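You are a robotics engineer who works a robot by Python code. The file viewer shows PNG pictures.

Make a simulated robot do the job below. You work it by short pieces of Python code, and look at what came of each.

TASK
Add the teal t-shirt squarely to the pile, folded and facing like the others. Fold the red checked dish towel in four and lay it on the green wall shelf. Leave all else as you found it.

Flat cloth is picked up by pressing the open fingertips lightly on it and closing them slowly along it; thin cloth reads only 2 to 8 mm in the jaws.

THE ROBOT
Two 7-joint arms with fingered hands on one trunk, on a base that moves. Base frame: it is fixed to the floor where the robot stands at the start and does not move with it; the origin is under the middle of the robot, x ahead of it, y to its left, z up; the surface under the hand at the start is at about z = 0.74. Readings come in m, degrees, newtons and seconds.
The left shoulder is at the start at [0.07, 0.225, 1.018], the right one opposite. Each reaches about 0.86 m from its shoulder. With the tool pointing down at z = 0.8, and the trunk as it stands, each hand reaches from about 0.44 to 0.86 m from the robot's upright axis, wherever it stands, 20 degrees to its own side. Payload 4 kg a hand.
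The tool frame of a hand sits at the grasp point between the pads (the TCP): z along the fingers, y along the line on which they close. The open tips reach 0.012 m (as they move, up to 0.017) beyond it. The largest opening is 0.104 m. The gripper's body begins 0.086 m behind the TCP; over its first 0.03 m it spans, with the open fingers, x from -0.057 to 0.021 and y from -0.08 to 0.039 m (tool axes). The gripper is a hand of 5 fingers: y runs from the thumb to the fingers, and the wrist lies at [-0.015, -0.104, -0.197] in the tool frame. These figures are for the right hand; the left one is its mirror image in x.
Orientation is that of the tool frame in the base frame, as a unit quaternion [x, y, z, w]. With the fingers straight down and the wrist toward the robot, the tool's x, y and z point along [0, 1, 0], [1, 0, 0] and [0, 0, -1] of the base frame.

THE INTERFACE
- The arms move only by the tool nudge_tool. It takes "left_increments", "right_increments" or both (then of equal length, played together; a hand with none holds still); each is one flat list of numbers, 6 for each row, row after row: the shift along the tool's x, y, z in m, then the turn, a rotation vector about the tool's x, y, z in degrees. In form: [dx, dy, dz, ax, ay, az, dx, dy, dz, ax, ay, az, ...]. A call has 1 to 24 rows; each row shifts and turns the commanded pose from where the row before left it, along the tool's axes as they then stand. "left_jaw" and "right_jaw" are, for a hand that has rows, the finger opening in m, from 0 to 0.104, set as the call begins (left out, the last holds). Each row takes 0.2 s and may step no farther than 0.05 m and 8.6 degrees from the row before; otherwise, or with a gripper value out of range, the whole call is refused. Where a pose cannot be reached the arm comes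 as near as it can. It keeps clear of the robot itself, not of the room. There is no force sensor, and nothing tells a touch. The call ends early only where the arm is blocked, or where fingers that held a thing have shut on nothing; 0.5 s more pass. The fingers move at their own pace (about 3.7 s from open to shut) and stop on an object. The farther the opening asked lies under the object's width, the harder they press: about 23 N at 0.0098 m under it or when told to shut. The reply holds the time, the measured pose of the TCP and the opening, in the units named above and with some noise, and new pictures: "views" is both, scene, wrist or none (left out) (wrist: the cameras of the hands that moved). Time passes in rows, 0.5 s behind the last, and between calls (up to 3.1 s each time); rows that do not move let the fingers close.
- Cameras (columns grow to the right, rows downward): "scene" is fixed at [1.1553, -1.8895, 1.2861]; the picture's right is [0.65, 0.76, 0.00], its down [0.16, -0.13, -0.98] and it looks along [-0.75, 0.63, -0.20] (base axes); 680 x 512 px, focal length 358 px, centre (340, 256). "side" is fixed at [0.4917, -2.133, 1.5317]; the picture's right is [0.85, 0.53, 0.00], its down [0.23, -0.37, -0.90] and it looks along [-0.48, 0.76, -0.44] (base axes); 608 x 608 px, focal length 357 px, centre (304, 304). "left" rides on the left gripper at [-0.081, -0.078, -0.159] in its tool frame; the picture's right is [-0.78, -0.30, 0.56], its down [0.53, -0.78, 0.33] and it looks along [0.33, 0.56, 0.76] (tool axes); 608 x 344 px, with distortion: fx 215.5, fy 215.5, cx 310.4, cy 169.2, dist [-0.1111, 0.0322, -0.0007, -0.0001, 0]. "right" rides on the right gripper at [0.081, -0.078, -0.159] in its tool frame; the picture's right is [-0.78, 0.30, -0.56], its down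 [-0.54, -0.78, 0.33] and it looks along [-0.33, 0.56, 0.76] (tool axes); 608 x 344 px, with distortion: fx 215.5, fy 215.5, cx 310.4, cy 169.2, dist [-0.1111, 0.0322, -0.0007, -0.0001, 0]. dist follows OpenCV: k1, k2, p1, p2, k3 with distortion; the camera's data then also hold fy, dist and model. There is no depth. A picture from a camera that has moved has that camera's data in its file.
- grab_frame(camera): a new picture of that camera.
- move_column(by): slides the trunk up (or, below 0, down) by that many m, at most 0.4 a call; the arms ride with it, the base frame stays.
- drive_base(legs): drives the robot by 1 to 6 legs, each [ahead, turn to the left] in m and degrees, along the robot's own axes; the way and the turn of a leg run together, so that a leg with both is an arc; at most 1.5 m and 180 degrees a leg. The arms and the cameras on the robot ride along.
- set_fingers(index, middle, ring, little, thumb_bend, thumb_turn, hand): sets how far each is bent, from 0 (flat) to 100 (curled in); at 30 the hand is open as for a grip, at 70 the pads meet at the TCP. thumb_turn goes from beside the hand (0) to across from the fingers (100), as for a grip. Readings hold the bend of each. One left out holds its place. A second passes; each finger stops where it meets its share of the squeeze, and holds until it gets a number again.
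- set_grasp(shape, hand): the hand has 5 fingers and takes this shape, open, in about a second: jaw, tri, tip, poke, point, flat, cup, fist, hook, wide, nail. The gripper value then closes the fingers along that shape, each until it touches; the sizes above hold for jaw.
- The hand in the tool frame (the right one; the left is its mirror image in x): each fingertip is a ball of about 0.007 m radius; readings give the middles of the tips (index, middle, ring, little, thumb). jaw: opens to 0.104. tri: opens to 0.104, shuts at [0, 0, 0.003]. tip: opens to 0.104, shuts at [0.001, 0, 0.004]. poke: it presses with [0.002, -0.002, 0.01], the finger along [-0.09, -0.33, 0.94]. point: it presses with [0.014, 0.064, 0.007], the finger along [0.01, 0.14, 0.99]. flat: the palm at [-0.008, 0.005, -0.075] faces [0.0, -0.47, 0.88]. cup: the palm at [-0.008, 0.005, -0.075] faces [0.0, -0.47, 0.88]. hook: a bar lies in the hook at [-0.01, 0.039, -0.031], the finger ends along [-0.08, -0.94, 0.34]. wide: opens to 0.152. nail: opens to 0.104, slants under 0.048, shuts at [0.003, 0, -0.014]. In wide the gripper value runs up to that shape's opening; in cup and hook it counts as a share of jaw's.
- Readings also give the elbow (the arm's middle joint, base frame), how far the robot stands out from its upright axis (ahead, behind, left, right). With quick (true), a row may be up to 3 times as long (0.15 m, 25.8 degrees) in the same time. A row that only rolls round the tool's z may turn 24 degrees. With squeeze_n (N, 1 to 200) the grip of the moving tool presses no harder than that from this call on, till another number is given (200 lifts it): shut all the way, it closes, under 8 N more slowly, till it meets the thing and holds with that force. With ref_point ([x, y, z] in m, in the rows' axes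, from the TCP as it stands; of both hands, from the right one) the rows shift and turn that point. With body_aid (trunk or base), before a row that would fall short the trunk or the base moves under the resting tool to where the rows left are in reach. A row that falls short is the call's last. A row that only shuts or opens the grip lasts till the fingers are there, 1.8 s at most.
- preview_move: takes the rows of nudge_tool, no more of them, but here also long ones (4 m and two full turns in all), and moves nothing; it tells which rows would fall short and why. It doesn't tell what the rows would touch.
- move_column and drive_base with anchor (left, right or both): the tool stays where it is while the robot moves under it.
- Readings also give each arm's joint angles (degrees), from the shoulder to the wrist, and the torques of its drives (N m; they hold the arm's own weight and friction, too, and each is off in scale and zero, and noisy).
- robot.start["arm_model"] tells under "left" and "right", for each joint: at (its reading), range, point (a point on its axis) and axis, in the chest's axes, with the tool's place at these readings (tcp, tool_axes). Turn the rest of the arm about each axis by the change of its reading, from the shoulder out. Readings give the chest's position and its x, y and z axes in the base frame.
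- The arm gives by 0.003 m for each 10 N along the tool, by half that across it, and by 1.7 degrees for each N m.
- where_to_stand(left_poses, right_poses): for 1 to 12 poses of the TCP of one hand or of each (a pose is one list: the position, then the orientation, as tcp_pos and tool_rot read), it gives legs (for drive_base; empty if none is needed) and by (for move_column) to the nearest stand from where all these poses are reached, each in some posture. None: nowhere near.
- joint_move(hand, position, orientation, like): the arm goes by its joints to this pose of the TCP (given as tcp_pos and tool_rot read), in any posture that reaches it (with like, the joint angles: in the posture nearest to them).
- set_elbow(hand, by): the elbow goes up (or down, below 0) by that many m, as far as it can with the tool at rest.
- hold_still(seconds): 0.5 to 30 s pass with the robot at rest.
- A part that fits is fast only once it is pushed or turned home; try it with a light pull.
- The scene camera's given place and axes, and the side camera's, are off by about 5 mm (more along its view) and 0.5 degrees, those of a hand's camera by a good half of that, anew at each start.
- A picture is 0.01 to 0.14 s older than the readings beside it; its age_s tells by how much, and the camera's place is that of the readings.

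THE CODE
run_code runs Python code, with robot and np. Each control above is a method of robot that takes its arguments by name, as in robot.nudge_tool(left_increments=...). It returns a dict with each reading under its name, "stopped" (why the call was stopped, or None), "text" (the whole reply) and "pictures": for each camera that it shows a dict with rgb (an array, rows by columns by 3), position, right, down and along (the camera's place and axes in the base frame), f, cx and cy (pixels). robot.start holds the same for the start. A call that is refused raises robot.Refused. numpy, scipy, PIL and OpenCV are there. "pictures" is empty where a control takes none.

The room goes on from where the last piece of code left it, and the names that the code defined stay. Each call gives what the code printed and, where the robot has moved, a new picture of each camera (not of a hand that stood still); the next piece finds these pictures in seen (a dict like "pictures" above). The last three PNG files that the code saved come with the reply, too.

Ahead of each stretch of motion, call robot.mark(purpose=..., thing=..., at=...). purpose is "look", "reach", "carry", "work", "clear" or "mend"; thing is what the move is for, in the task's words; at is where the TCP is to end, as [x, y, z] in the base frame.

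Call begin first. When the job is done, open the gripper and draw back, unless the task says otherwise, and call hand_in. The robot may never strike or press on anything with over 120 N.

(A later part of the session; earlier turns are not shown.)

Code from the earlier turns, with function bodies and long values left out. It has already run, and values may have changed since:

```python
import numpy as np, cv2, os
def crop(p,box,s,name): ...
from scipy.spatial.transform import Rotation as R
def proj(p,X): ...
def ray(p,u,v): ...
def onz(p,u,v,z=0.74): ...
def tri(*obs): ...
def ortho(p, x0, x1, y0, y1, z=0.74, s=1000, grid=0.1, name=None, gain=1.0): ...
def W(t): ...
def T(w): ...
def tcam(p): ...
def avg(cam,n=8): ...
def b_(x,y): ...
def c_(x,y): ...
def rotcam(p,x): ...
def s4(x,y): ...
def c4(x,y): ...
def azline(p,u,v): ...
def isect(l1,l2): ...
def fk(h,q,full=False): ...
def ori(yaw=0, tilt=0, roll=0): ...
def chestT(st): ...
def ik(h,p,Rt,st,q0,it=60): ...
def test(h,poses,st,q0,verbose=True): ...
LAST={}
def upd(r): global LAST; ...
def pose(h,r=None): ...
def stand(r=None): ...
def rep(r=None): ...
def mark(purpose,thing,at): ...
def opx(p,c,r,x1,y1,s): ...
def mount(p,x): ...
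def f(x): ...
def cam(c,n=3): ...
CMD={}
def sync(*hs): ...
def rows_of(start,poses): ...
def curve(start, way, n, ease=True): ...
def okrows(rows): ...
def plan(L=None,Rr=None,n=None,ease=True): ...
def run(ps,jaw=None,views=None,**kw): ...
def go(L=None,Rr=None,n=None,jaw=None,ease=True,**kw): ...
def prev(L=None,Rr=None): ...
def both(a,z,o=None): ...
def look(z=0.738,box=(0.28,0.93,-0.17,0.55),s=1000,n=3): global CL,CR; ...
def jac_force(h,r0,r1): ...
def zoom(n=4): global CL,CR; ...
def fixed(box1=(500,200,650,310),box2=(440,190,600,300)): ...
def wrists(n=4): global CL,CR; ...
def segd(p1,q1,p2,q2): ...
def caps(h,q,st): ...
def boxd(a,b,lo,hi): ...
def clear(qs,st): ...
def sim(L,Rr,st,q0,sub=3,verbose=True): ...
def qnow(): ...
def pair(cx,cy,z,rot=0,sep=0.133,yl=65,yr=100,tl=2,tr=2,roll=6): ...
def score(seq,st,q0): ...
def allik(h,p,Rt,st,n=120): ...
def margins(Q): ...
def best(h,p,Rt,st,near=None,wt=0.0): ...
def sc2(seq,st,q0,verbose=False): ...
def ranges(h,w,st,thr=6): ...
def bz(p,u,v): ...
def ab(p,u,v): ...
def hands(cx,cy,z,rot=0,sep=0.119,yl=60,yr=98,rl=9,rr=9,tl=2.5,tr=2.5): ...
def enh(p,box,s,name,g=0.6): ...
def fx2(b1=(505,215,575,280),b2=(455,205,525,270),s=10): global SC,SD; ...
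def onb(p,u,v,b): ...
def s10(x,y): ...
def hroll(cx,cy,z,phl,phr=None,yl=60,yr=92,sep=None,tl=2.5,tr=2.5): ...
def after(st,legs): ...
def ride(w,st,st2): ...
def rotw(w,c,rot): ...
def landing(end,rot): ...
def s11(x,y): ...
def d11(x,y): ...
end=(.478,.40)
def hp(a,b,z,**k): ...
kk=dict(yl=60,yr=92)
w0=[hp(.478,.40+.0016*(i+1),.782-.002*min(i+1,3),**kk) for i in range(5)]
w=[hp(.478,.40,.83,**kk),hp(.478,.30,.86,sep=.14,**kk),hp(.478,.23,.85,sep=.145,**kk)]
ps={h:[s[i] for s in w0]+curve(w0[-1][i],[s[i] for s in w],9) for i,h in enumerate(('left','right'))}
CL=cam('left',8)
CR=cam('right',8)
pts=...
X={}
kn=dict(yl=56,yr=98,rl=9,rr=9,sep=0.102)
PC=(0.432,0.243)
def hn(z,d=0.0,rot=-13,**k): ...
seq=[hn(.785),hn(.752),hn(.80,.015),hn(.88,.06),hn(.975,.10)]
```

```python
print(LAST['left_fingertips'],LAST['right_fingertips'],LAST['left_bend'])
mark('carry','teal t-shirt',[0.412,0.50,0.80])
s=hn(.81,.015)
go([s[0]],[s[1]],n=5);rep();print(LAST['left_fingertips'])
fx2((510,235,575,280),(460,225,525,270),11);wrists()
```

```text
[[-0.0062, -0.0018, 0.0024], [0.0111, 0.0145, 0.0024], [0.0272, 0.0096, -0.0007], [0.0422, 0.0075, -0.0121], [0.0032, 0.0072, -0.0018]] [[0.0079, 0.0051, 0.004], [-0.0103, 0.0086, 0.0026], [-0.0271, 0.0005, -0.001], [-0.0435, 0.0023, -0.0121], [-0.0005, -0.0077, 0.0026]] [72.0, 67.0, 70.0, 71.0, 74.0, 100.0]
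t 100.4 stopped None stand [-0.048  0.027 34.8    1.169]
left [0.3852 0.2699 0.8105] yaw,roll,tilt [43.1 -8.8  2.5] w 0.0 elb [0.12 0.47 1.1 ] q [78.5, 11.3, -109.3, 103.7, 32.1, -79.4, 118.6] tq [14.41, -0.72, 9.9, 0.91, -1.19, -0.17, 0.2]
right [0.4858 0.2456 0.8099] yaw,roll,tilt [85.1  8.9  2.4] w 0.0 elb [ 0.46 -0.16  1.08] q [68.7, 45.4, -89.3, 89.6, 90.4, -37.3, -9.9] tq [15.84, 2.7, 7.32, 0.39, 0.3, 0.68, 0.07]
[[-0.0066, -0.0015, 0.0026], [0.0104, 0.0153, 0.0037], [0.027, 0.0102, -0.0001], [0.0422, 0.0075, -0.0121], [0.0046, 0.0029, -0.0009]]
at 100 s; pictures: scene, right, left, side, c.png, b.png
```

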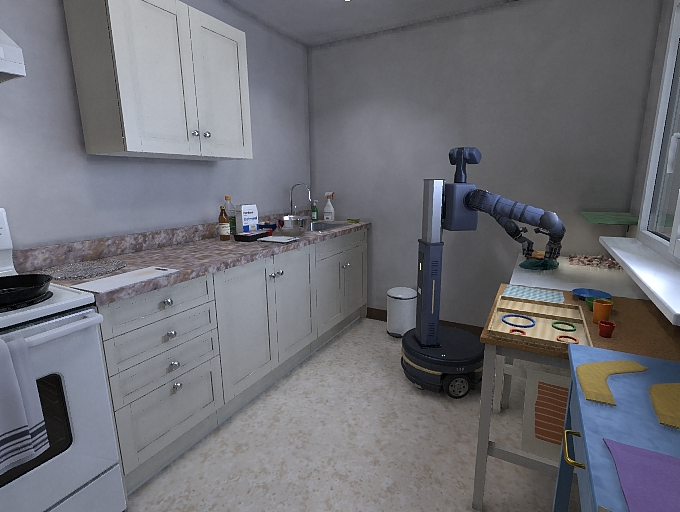

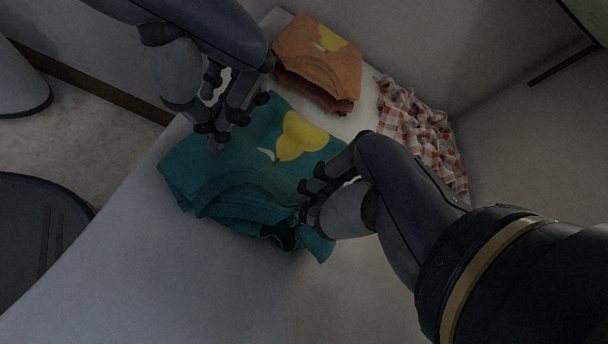

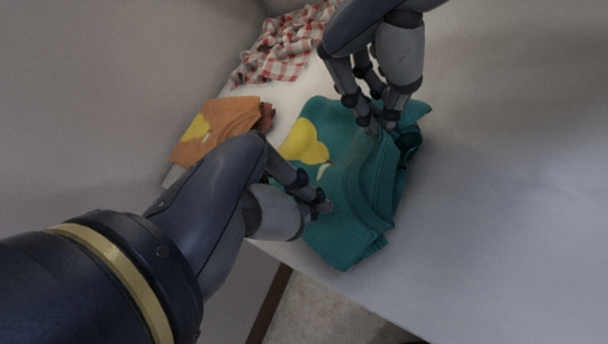

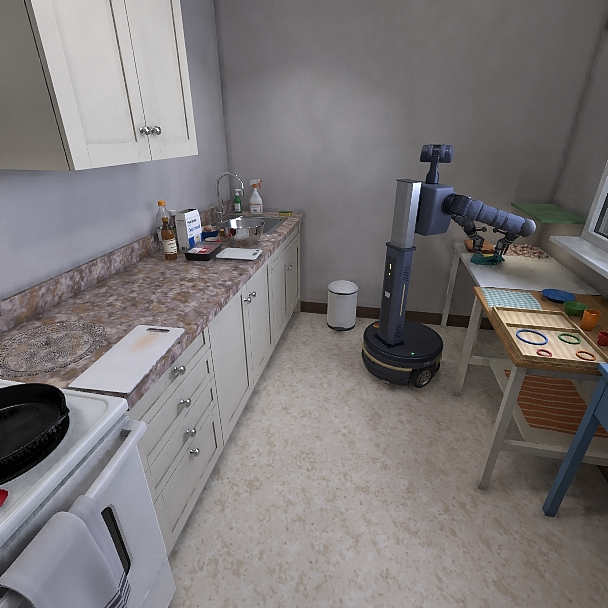

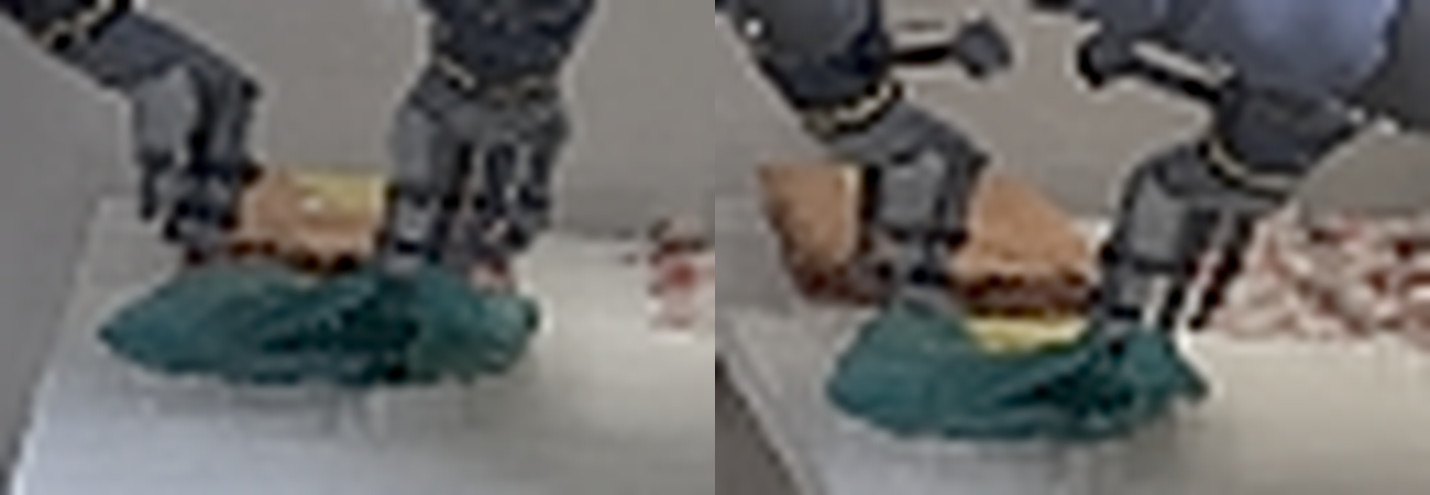

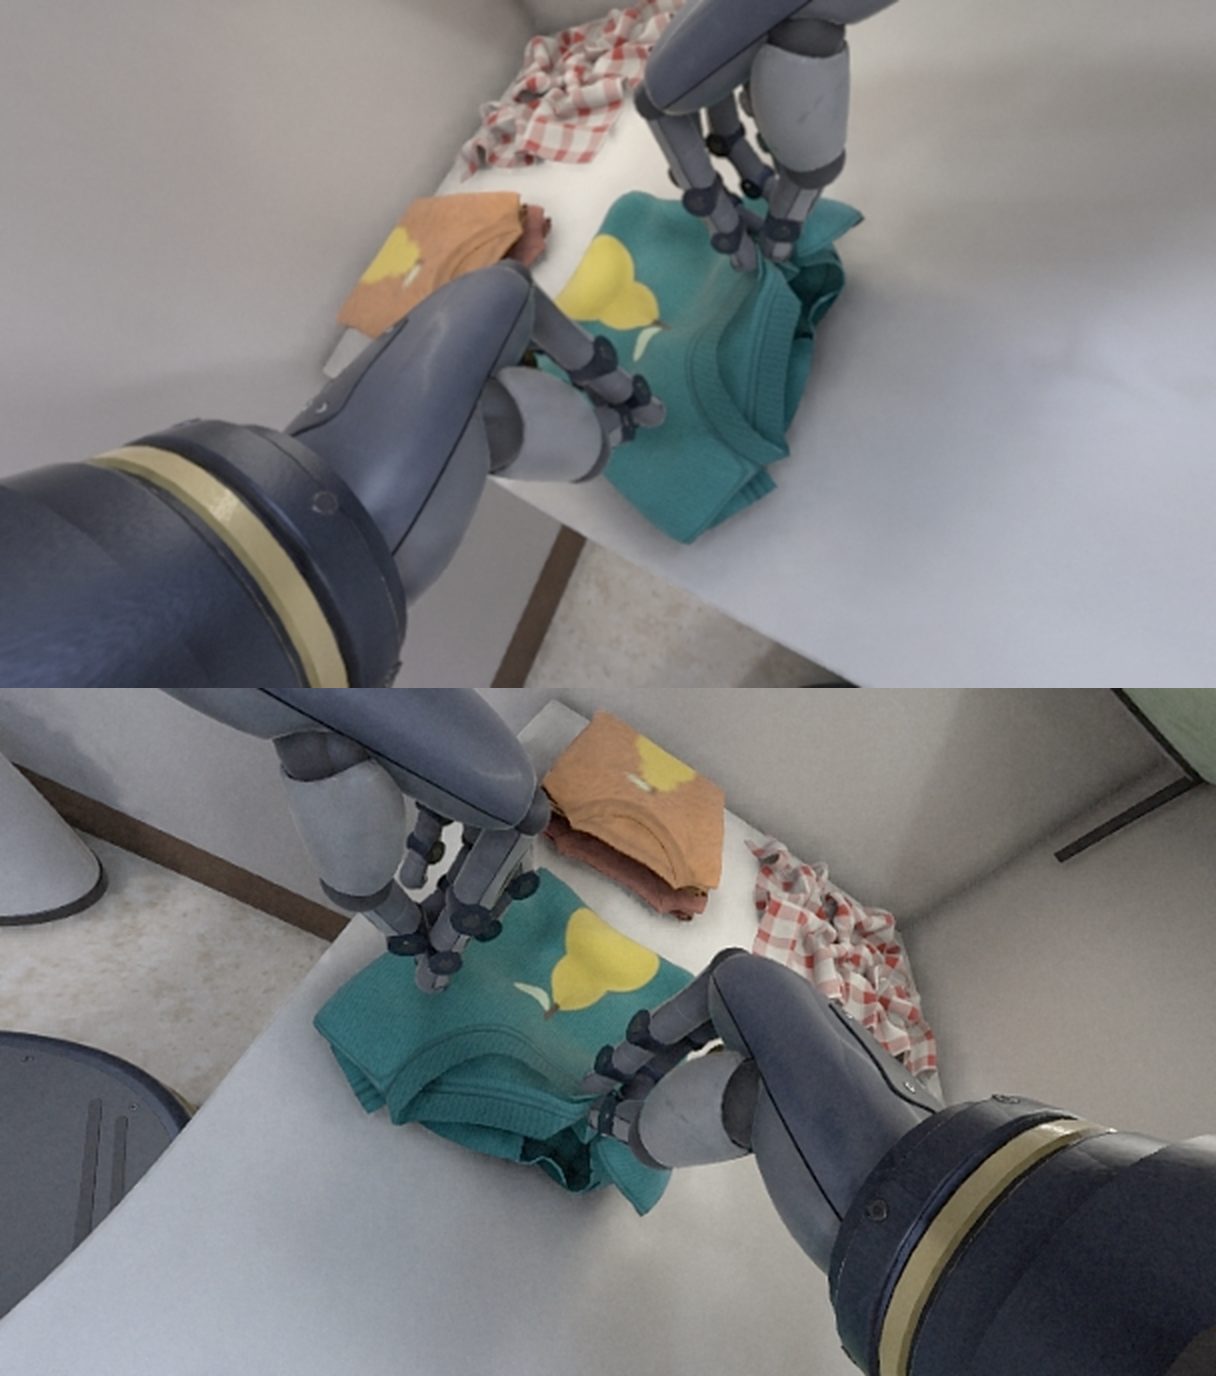

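```python
mark('mend','teal t-shirt',hn(.83,.07)[0][0])
s1=hn(.768,-.008)
go([s1[0]],[s1[1]],n=4)
w0=[hn(.768+.0007*i*i,-.008-.002*(i+1)) for i in range(5)]
w=[hn(.815,-.012),hn(.845,.06,sep=.112)]
ps={h:[s[i] for s in w0]+curve(w0[-1][i],[s[i] for s in w],6) for i,h in enumerate(('left','right'))}
run(ps,jaw=0.046);rep()
fx2((510,235,575,280),(460,225,525,270),11);wrists()
look(z=0.755,box=(0.28,0.65,0.12,0.52),s=1800)
```

```text
t 105.1 stopped None stand [-0.048  0.027 34.8    1.17 ]
left [0.3906 0.3143 0.8455] yaw,roll,tilt [42.9 -8.9  2.7] w 0.0448 elb [0.09 0.5  1.12] q [82.4, 17.9, -106.3, 105.8, 35.8, -76.8, 112.7] tq [14.18, -0.52, 9.85, 0.46, -1.31, 0.08, 0.08]
right [0.4995 0.2881 0.8447] yaw,roll,tilt [85.1  8.9  2.4] w 0.0459 elb [ 0.46 -0.12  1.09] q [73.4, 39.2, -88.6, 83.1, 93.6, -41.4, -9.9] tq [16.97, 2.08, 6.77, 0.14, 0.16, 0.89, 0.14]
at 105 s; pictures: scene, right, left, side, c.png, b.png, a.png
```

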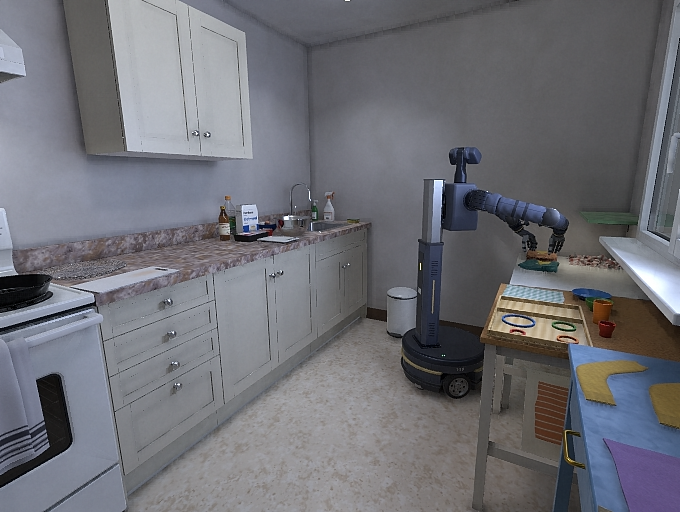

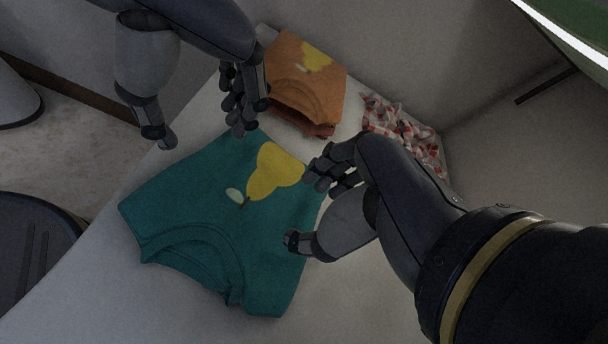

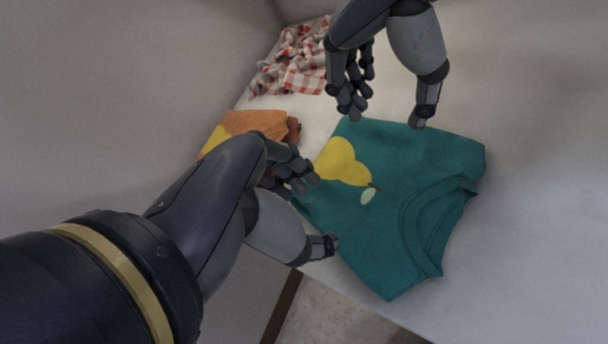

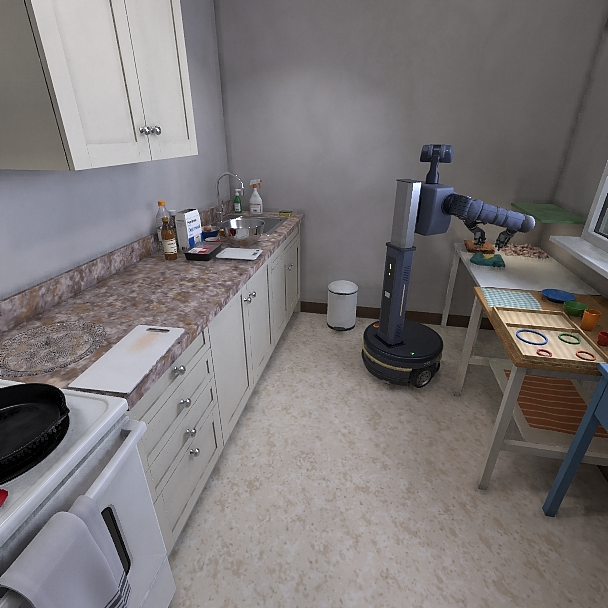

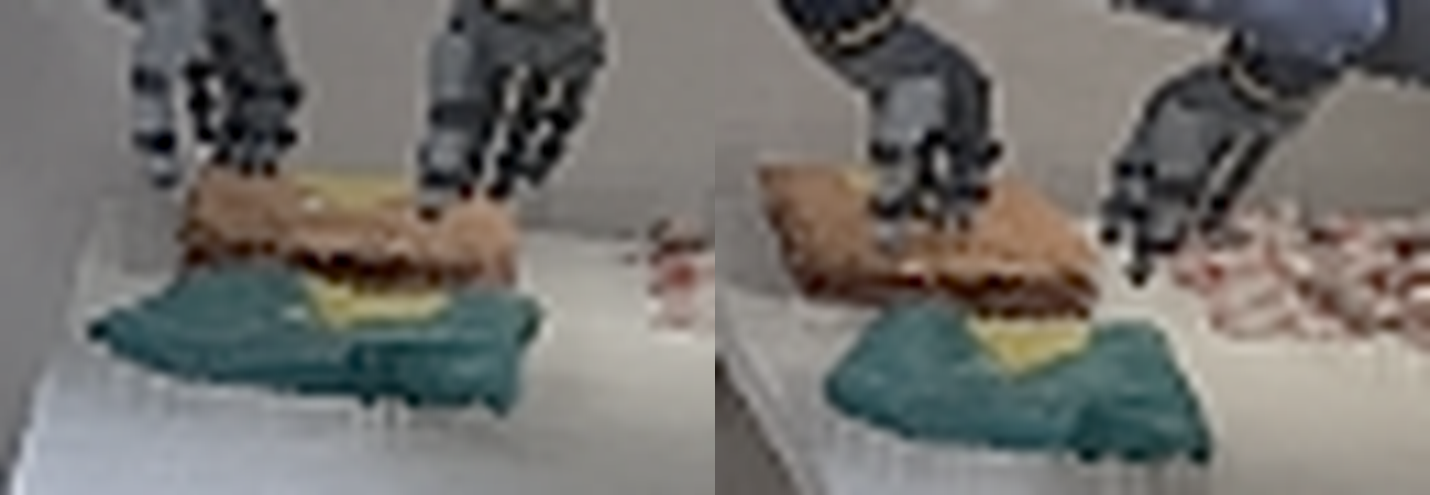

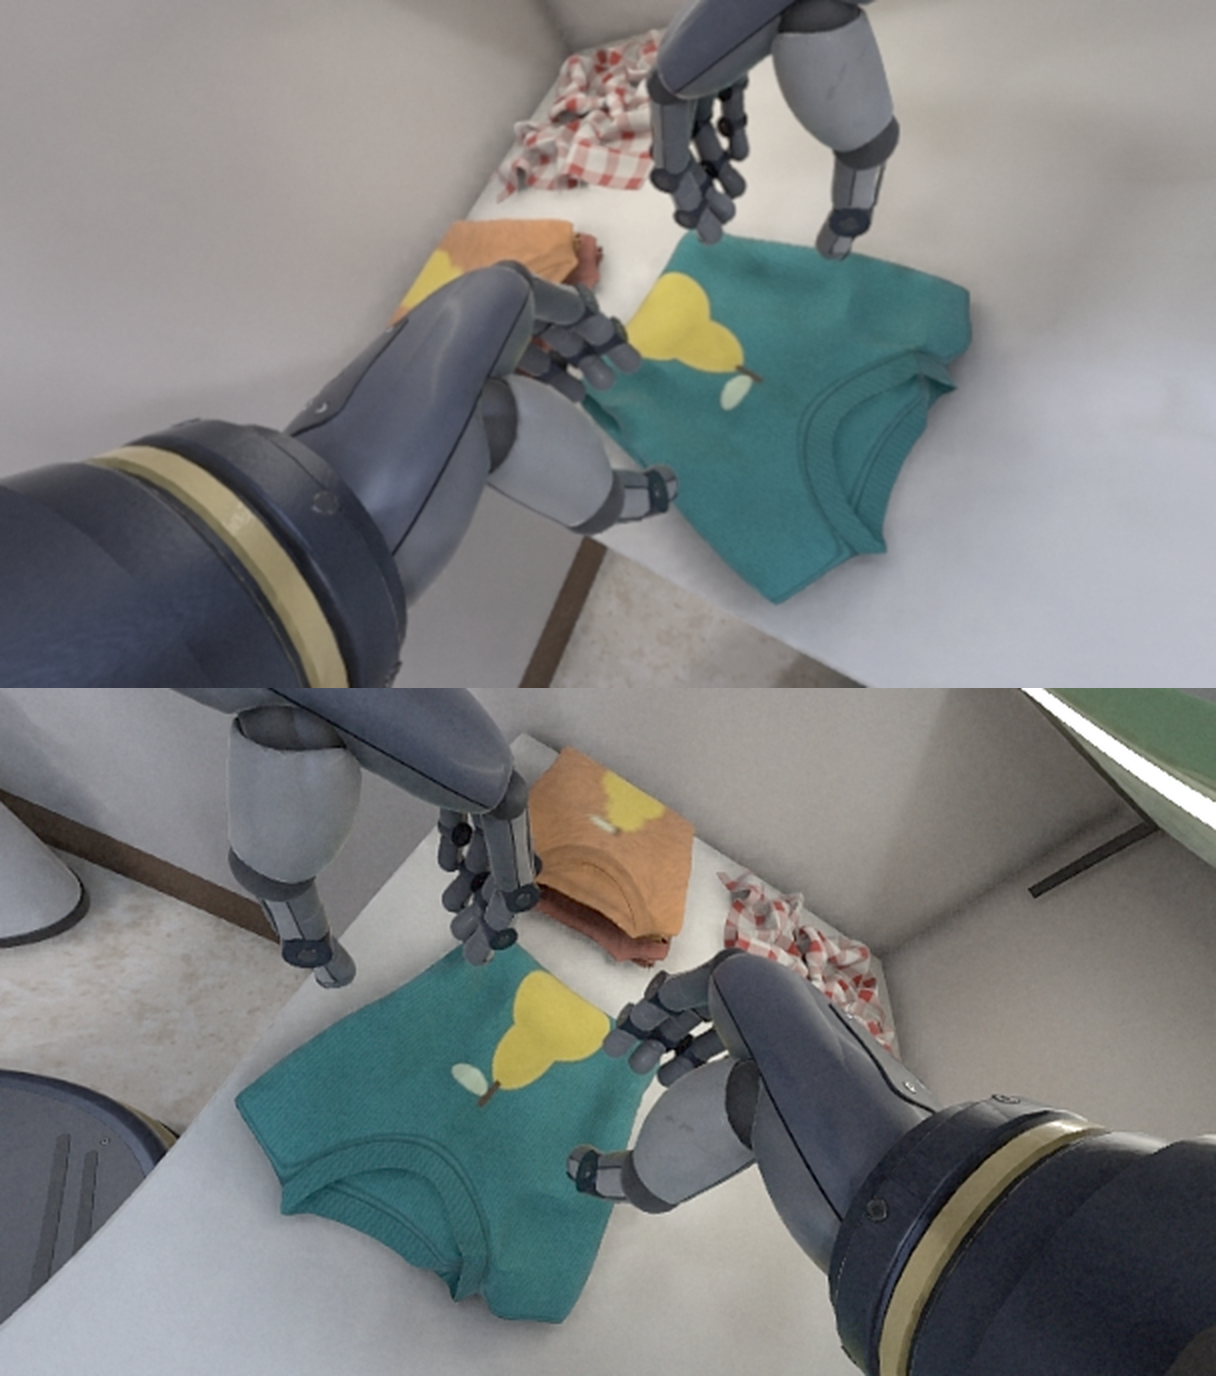

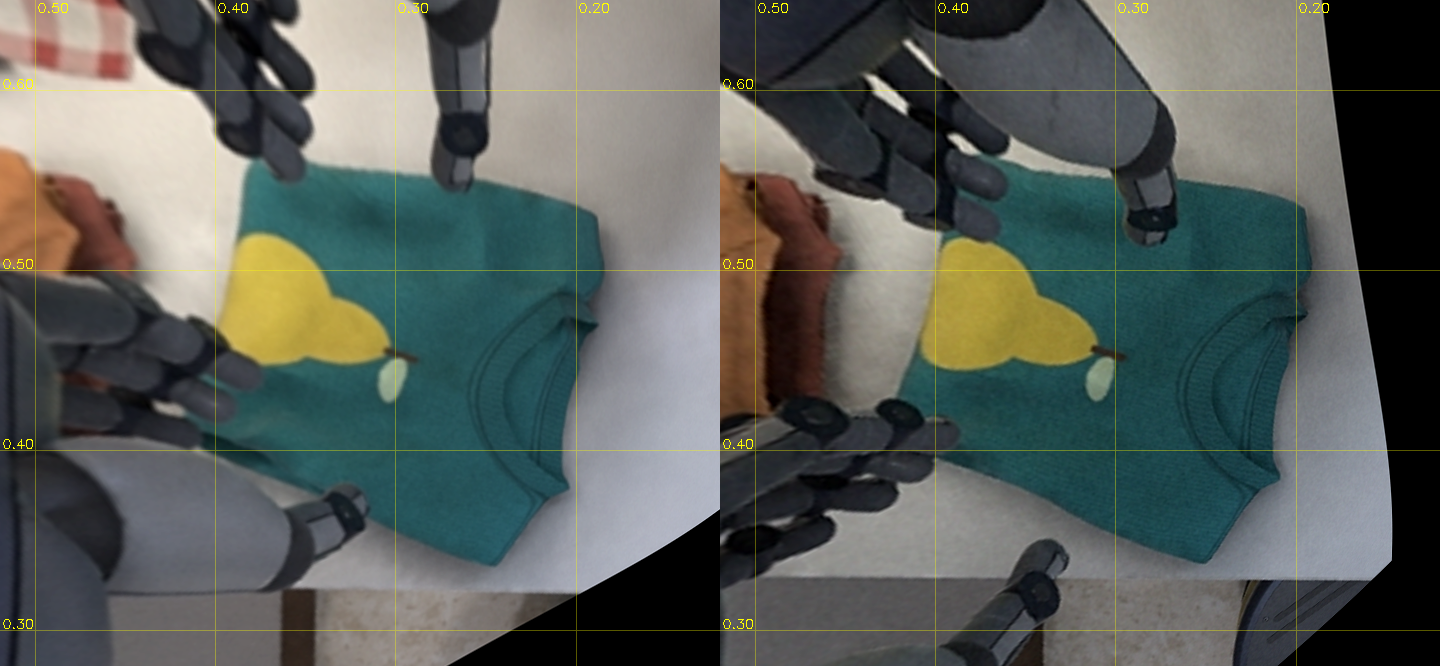

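```python
kr=dict(yl=68,yr=100,rl=10,rr=10,sep=0.104,tl=1,tr=0.5)
ROT=-15;ax=np.array([np.sin(np.radians(-ROT)),np.cos(np.radians(-ROT))])
c=np.array([0.484,0.403])-0.016*ax
pre=hands(c[0],c[1],.80,rot=ROT,**kr);pk=hands(c[0],c[1],.752,rot=ROT,**kr)
cl=[tuple((x[0]-0.018*min(1,(i+1)/7)*np.r_[x[1][:2,1],0],x[1]) for x in pk) for i in range(9)]
seq=[pre,pk,cl[-1]]
sim([s[0] for s in seq],[s[1] for s in seq],stand(),qnow());prev([s[0] for s in seq],[s[1] for s in seq])
mark('reach','teal t-shirt',pk[0][0])
mid=hands(c[0]-.004,c[1]-.015,.825,rot=ROT,**kr)
go([mid[0],pre[0],pk[0]],[mid[1],pre[1],pk[1]],n=8,jaw=0.04);rep()
wrists()
```

```text
l e0.000/0 m41(j3) el[0.08 0.5  1.1 ] | r e0.000/0 m39(j2) el[ 0.43 -0.    1.06] |  ((np.float64(0.045), 'rfore-shelf'), (np.float64(0.005), 'cam-cam'))
   l e0.000/0 m39(j3) el[0.09 0.49 1.07] | r e0.000/0 m34(j2) el[0.41 0.01 1.04] |  ((np.float64(0.075), 'lwrist-table'), (np.float64(0.005), 'cam-cam'))
   l e0.000/0 m38(j3) el[0.08 0.49 1.07] | r e0.000/0 m39(j2) el[ 0.42 -0.01  1.04] |  ((np.float64(0.075), 'lwrist-table'), (np.float64(0.014), 'cam-cam'))
every row is in reach
t 107.1 stopped None stand [-0.048  0.027 34.8    1.17 ]
left [0.4286 0.4006 0.7576] yaw,roll,tilt [ 52.9 -10.3   1. ] w 0.0407 elb [0.09 0.5  1.07] q [73.6, 17.4, -107.5, 83.1, 32.8, -63.2, 111.4] tq [12.27, -0.01, 6.24, 0.29, -0.38, 0.17, -0.04]
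right [0.5296 0.3739 0.7578] yaw,roll,tilt [85.   9.9  0.6] w 0.0411 elb [0.42 0.01 1.04] q [65.5, 13.4, -80.7, 40.2, 102.3, -45.1, -35.2] tq [14.84, -0.08, 1.05, -0.15, -0.07, 0.07, 0.03]
at 107 s; pictures: scene, right, left, side, b.png
```

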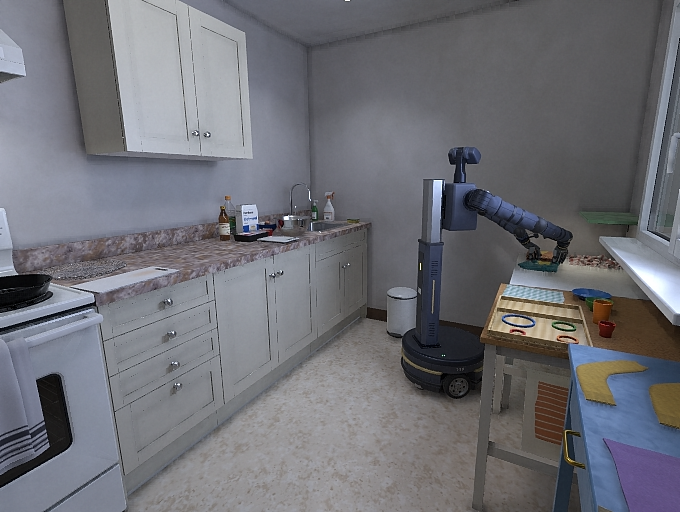

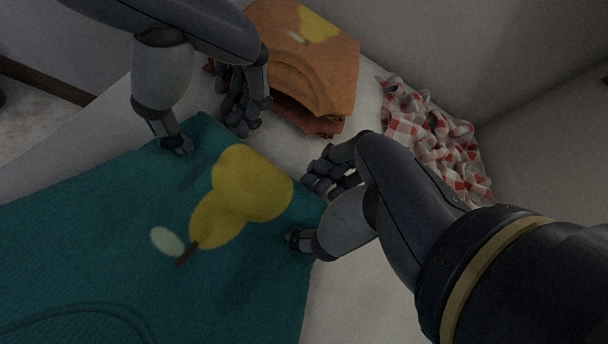

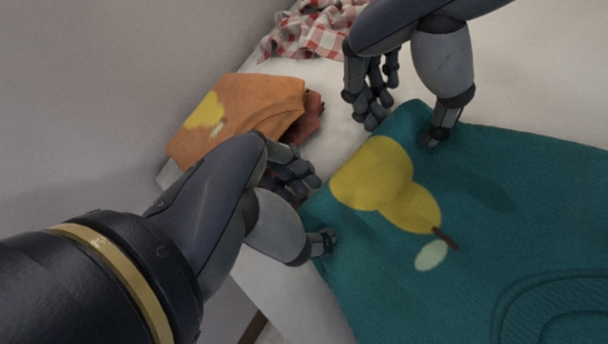

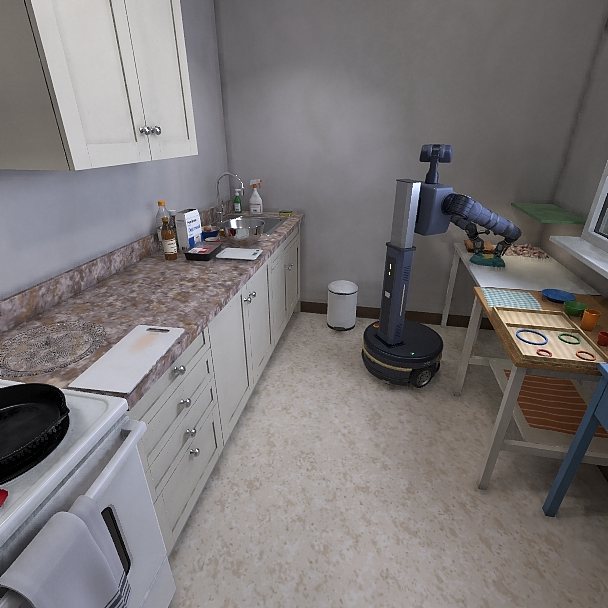

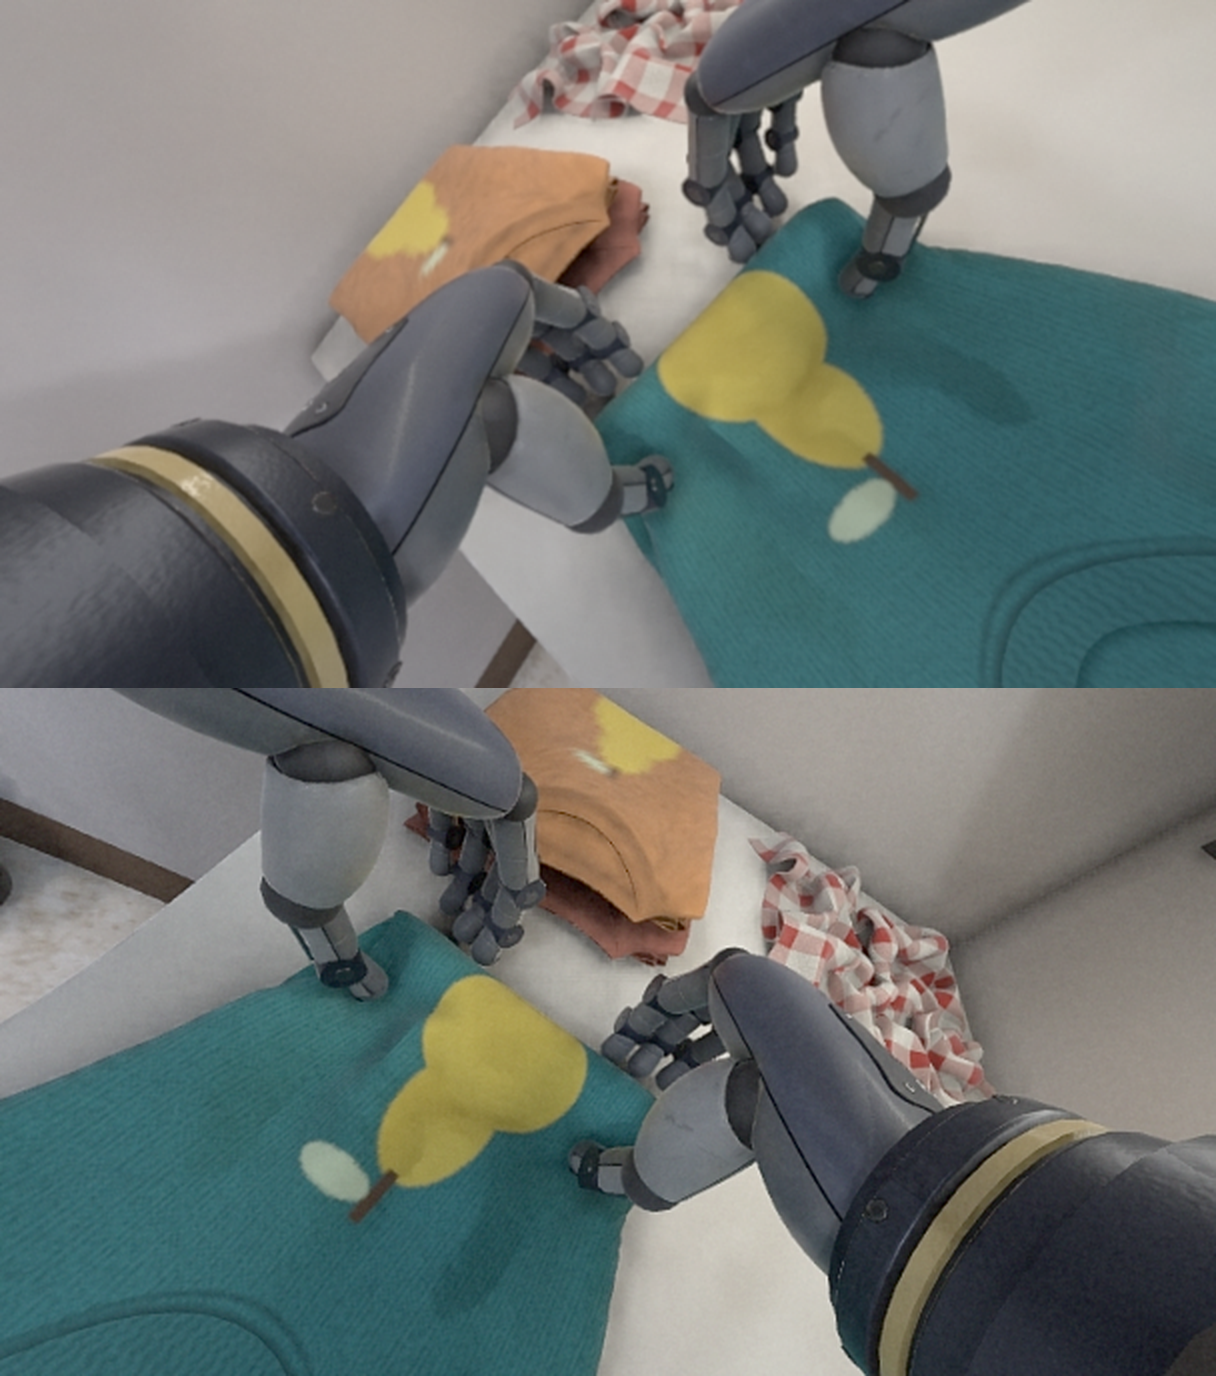

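```python
mark('work','teal t-shirt',cl[-1][0][0])
run({'left':[s[0] for s in cl],'right':[s[1] for s in cl]},jaw=0.0);rep()
print(LAST['left_fingertips'],LAST['right_fingertips'])
zoom()
G=cl[-1];Gc=(G[0][0]+G[1][0])/2;print(Gc,np.linalg.norm(G[0][0]-G[1][0]))
def held(a,b,z,drot=0,tilt=0):
    Rz=R.from_euler('z',drot,degrees=True).as_matrix();Rt=R.from_euler('x',tilt,degrees=True).as_matrix()
    return tuple((np.array([a,b,z])+Rz@(x[0]-Gc),Rt@Rz@x[1]) for x in G)
mark('carry','teal t-shirt',[0.41,0.655,0.80])
s=held(Gc[0],Gc[1]+.03,.80,3)
go([s[0]],[s[1]],n=5);rep()
fx2((510,235,575,280),(460,225,525,270),11);wrists()
```

```text
t 109.4 stopped None stand [-0.048  0.027 34.8    1.169]
left [0.4199 0.3867 0.7581] yaw,roll,tilt [ 52.8 -10.6   1.3] w 0.0011 elb [0.09 0.5  1.07] q [73.9, 17.5, -108.4, 86.5, 31.6, -65.4, 114.3] tq [10.62, 0.02, 4.36, 0.44, 0.49, -0.27, -0.14]
right [0.5276 0.3583 0.7584] yaw,roll,tilt [85.   9.9  0.9] w 0.0 elb [ 0.43 -0.01  1.04] q [65.9, 18.0, -83.9, 47.2, 103.3, -43.0, -32.3] tq [12.59, 3.4, 0.31, -1.7, -0.75, -0.21, -0.17]
[[-0.0018, 0.0084, 0.004], [0.0109, 0.009, 0.0051], [0.0276, 0.0012, -0.0004], [0.0432, 0.0015, -0.0124], [-0.0002, -0.0099, 0.0024]] [[0.0055, 0.005, 0.0053], [-0.0111, 0.0069, 0.0051], [-0.0281, 0.0012, 0.0002], [-0.0426, 0.0019, -0.0122], [0.0003, -0.0145, 0.0042]]
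[0.4737 0.3714 0.752 ] 0.11379460176423044
t 111.2 stopped None stand [-0.048  0.027 34.8    1.17 ]
left [0.4185 0.414  0.8007] yaw,roll,tilt [ 55.8 -10.2   1.1] w 0.0 elb [0.07 0.51 1.1 ] q [78.3, 21.1, -106.2, 90.1, 36.4, -68.7, 112.3] tq [15.2, 0.87, 8.86, 0.47, -1.01, -0.32, -0.04]
right [0.5284 0.3889 0.7991] yaw,roll,tilt [87.9 10.1  0.5] w 0.0 elb [0.42 0.02 1.06] q [69.9, 12.9, -81.7, 41.3, 104.0, -49.2, -34.6] tq [21.45, 2.28, 4.24, -0.62, 0.05, 0.83, 0.03]
at 111 s; pictures: scene, right, left, side, c.png, b.png
```

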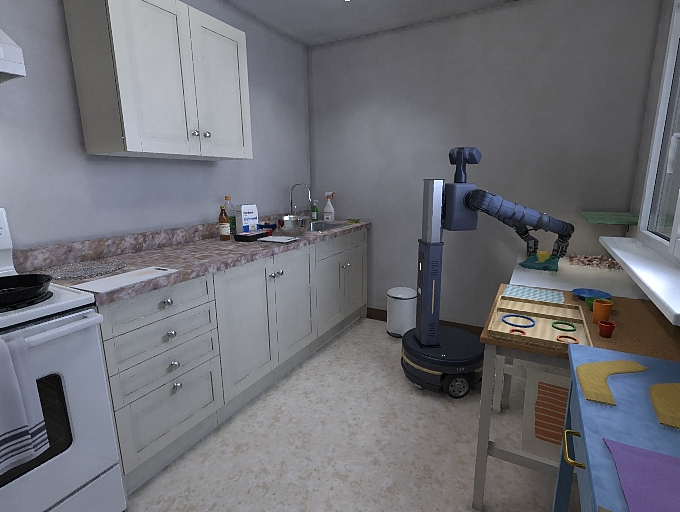

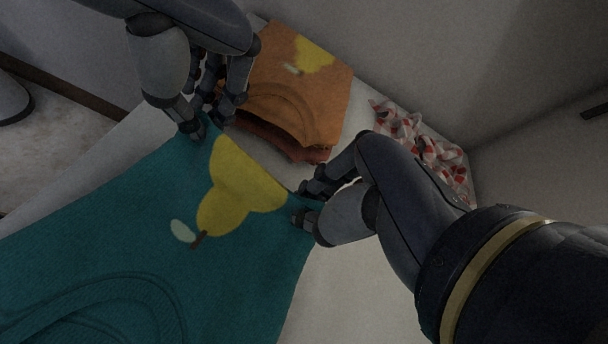

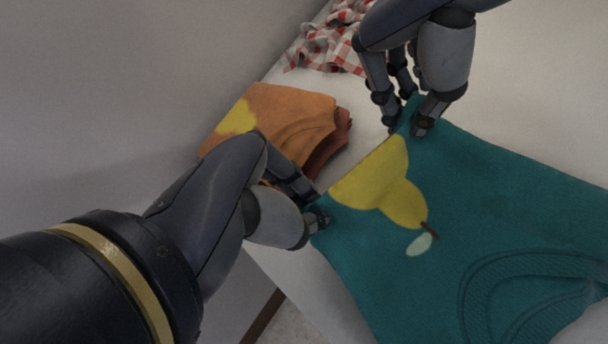

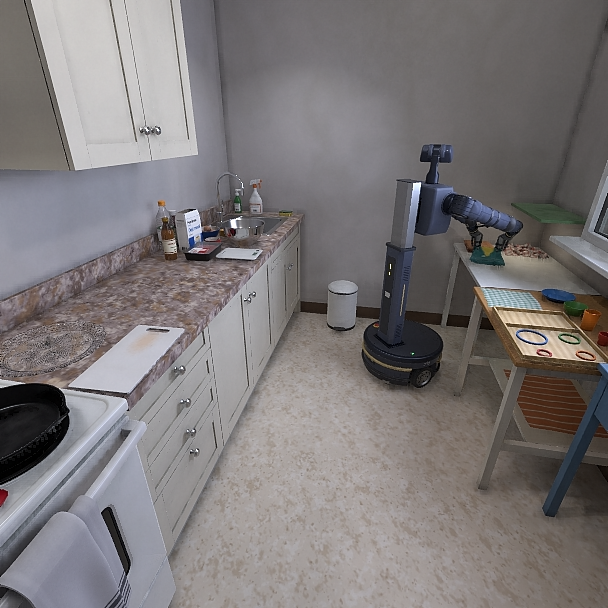

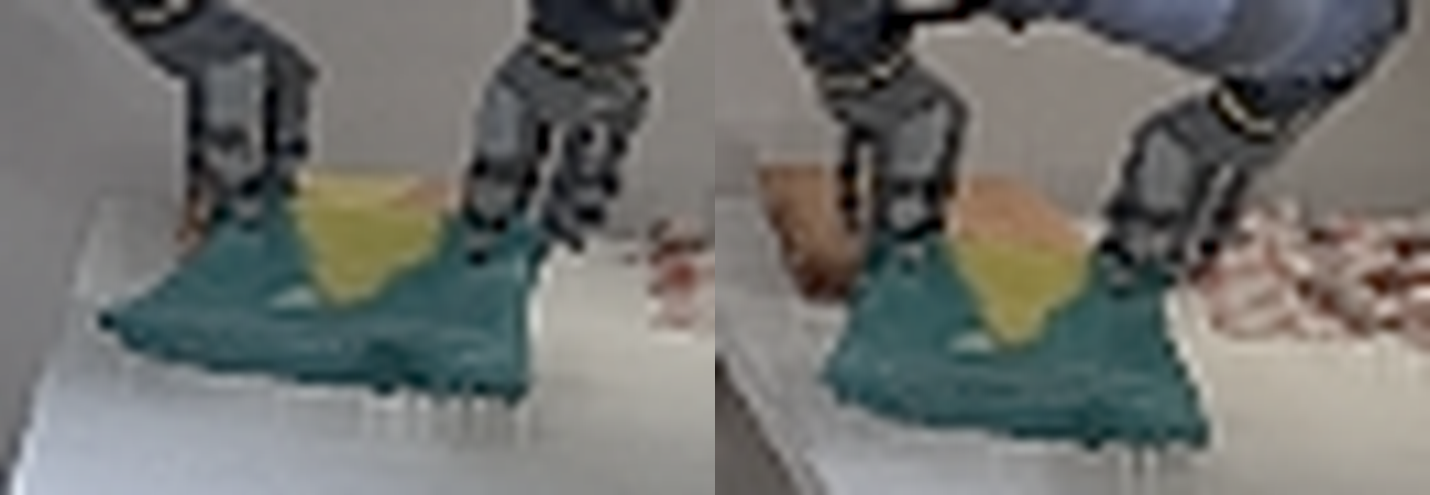

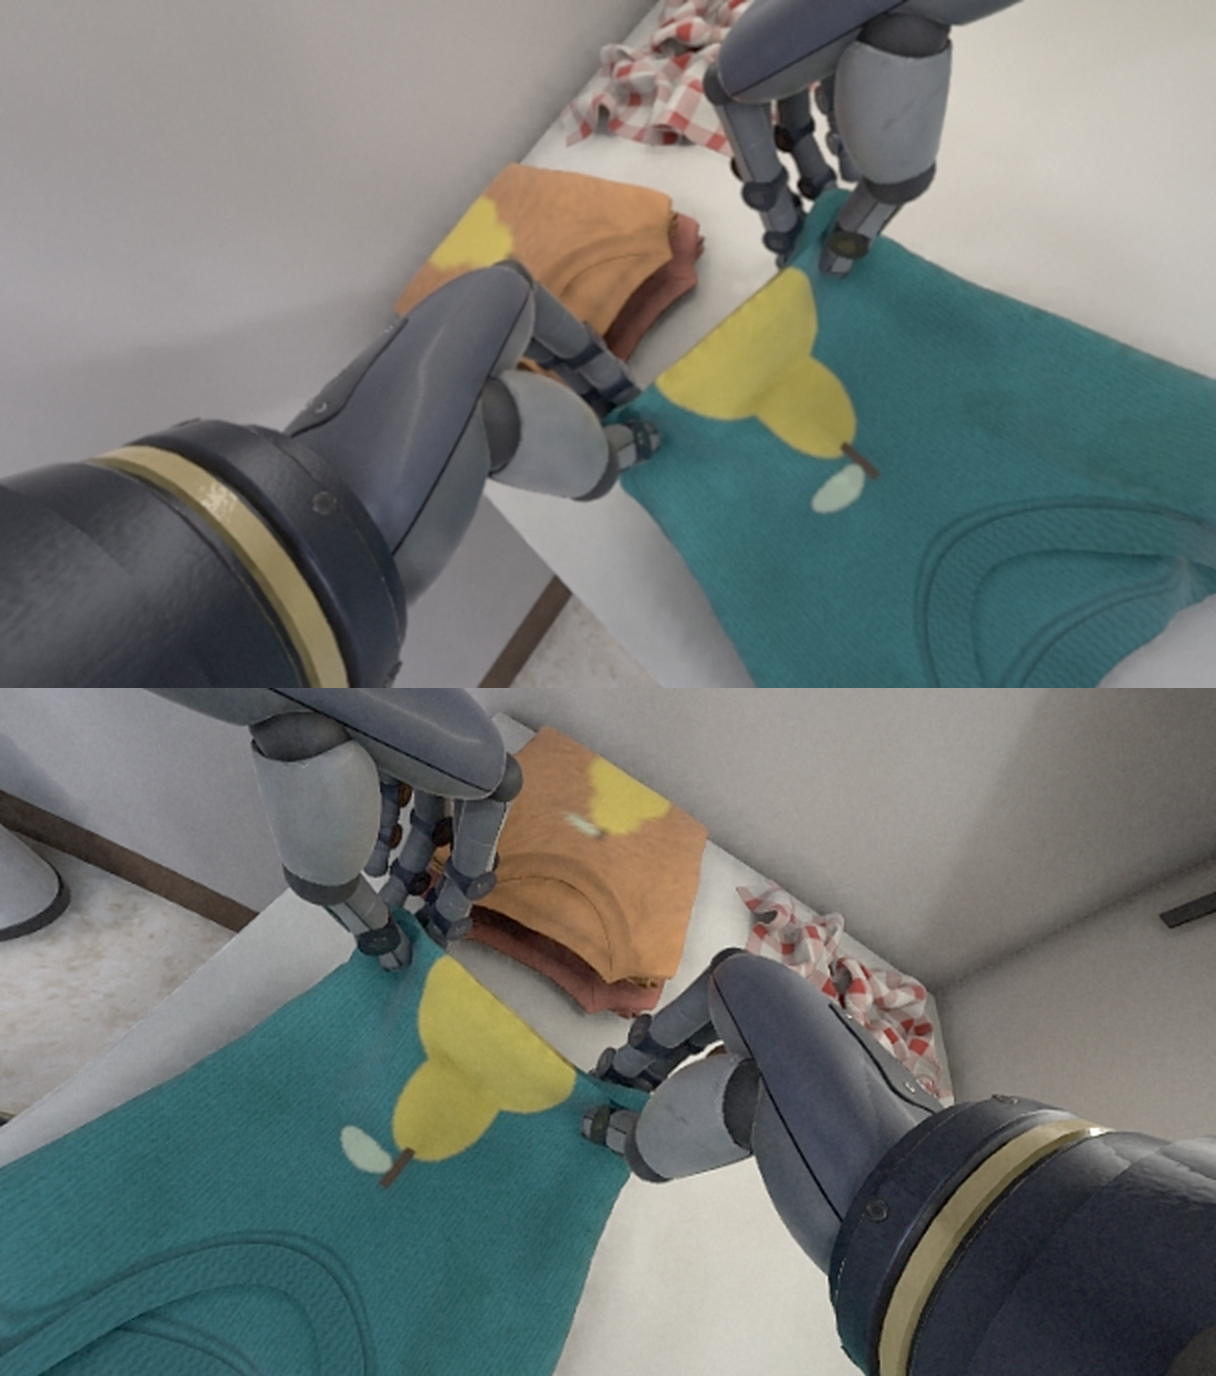

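```python
def slide(yw=0):
    return [held(.470,.45,.812,9),held(.466,.52,.818,15),held(.464,.60,.815,15),held(.464,.657,.803,15)]
def simmin(seq,sts,q0):
    qs=dict(q0);out={};mg=99;err=0
    for w,st in zip(seq,sts):
        for h,x in zip(('left','right'),w):
            if x is None:continue
            q,e,er,pts=ik(h,x[0],x[1],st,qs[h]);qs[h]=q;err=max(err,e);mg=min(mg,margins(q[None]).min())
        a,b=clear(qs,st)
        for v,k in(a,b):out[k]=min(out.get(k,9),float(v))
    return round(float(err),3),round(float(mg)),{k:v for k,v in out.items() if v<0.04}
s0=stand();cur=(CMD['left'],CMD['right']);SL=slide()
dn=plan([w[0] for w in SL],[w[1] for w in SL],n=10);dn=list(zip(dn['left'],dn['right']))
for t1,d,t2,dz in((17,.175,0,0),(17,.175,0,.07),(24,.16,0,0),(24,.16,0,.05),(28,.16,-10,.05),(22,.15,0,.04),(20,.15,6,.04)):
    sts=[after(s0,[[0,t1*k/3]]) for k in(1,2,3)]+[after(s0,[[0,t1],[d*k/4,t2*k/4]]) for k in(1,2,3,4)]
    e=list(sts[-1]);e[3]+=dz
    print(t1,d,t2,dz,np.round(e,3),simmin([cur]*8+dn,sts+[e]*11,qnow()))
```

```text
17 0.175 0 0 [ 0.06   0.164 51.8    1.17 ] (0.0, 21, {'rfore-shelf': 0.005, 'cam-cam': 0.013, 'rupper-shelf': 0.01})
17 0.175 0 0.07 [ 0.06   0.164 51.8    1.24 ] (0.0, 17, {'rfore-shelf': 0.013, 'cam-cam': 0.013})
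24 0.16 0 0 [ 0.035  0.163 58.8    1.17 ] (0.0, 12, {'rfore-shelf': 0.014, 'cam-cam': 0.013})
24 0.16 0 0.05 [ 0.035  0.163 58.8    1.22 ] (0.0, 12, {'rfore-shelf': 0.015, 'cam-cam': 0.013})
28 0.16 -10 0.05 [ 0.037  0.162 52.8    1.22 ] (0.0, 6, {'rfore-shelf': 0.017, 'cam-cam': 0.013})
22 0.15 0 0.04 [ 0.034  0.152 56.8    1.21 ] (0.0, 15, {'rfore-shelf': 0.016, 'cam-cam': 0.013})
20 0.15 6 0.04 [ 0.032  0.153 60.8    1.21 ] (0.0, 14, {'rfore-shelf': 0.015, 'cam-cam': 0.013})
at 111 s; pictures: none, as the robot has not moved
```

```python
def held2(a,b,z,drot,ex):
    w=held(a,b,z,drot);Rz=R.from_euler('z',-ex,degrees=True).as_matrix();return tuple((x[0],Rz@x[1]) for x in w)
SL=[held2(.469,.45,.812,9,7),held2(.466,.52,.818,15,10),held2(.464,.60,.815,15,7),held2(.464,.657,.803,15,2)]
dn=plan([w[0] for w in SL],[w[1] for w in SL],n=10);dn=list(zip(dn['left'],dn['right']))
t1,d=22,.155
sts=[after(s0,[[0,t1*k/3]]) for k in(1,2,3)]+[after(s0,[[0,t1],[d*k/4,0]]) for k in(1,2,3,4)]
print(simmin([cur]*7+dn,sts+[sts[-1]]*10,qnow()))
r=upd(robot.drive_base(legs=[[0,t1],[d,0]],anchor='both'));rep();print(clear(qnow(),stand()));print(r['text'][:200])
sync()
d1=plan([w[0] for w in SL],[w[1] for w in SL],n=16)
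print(simmin(list(zip(d1['left'],d1['right'])),[stand()]*16,qnow()));prev(d1['left'],d1['right'])
```

```text
(0.0, 15, {'rfore-shelf': 0.021, 'cam-cam': 0.014, 'rupper-shelf': 0.023})
t 118.2 stopped None stand [ 0.041  0.16  56.7    1.17 ]
left [0.4199 0.4173 0.8001] yaw,roll,tilt [ 55.8 -10.    1.1] w 0.0 elb [0.11 0.57 1.08] q [74.2, -7.4, -108.9, 94.3, 32.9, -80.4, 117.8] tq [12.98, -1.48, 8.97, 0.91, -0.62, -0.48, -0.03]
right [0.5303 0.3917 0.7989] yaw,roll,tilt [87.8 10.2  0.6] w 0.0 elb [0.58 0.   1.12] q [59.1, 75.3, -88.0, 109.4, 80.7, -28.3, 4.2] tq [9.46, 7.15, 6.46, -0.59, -0.11, 0.64, -0.05]
((np.float64(0.025), 'rfore-shelf'), (np.float64(0.014), 'cam-cam'))
time_s: 118.2
left_tcp_pos: [0.2425, 0.5401, 0.8001]
left_tool_rot: [0.114, 0.99, -0.001, 0.088]
left_width: 0.0
left_shape: jaw
left_bend: [68.0, 69.0, 72.0, 72.0, 68.0, 100.0]
left_fingertips: [[-0.
(0.0, 18, {'rfore-shelf': 0.019, 'cam-cam': 0.015, 'rupper-shelf': 0.019})
every row is in reach
at 118 s; pictures: scene, right, left, side
```

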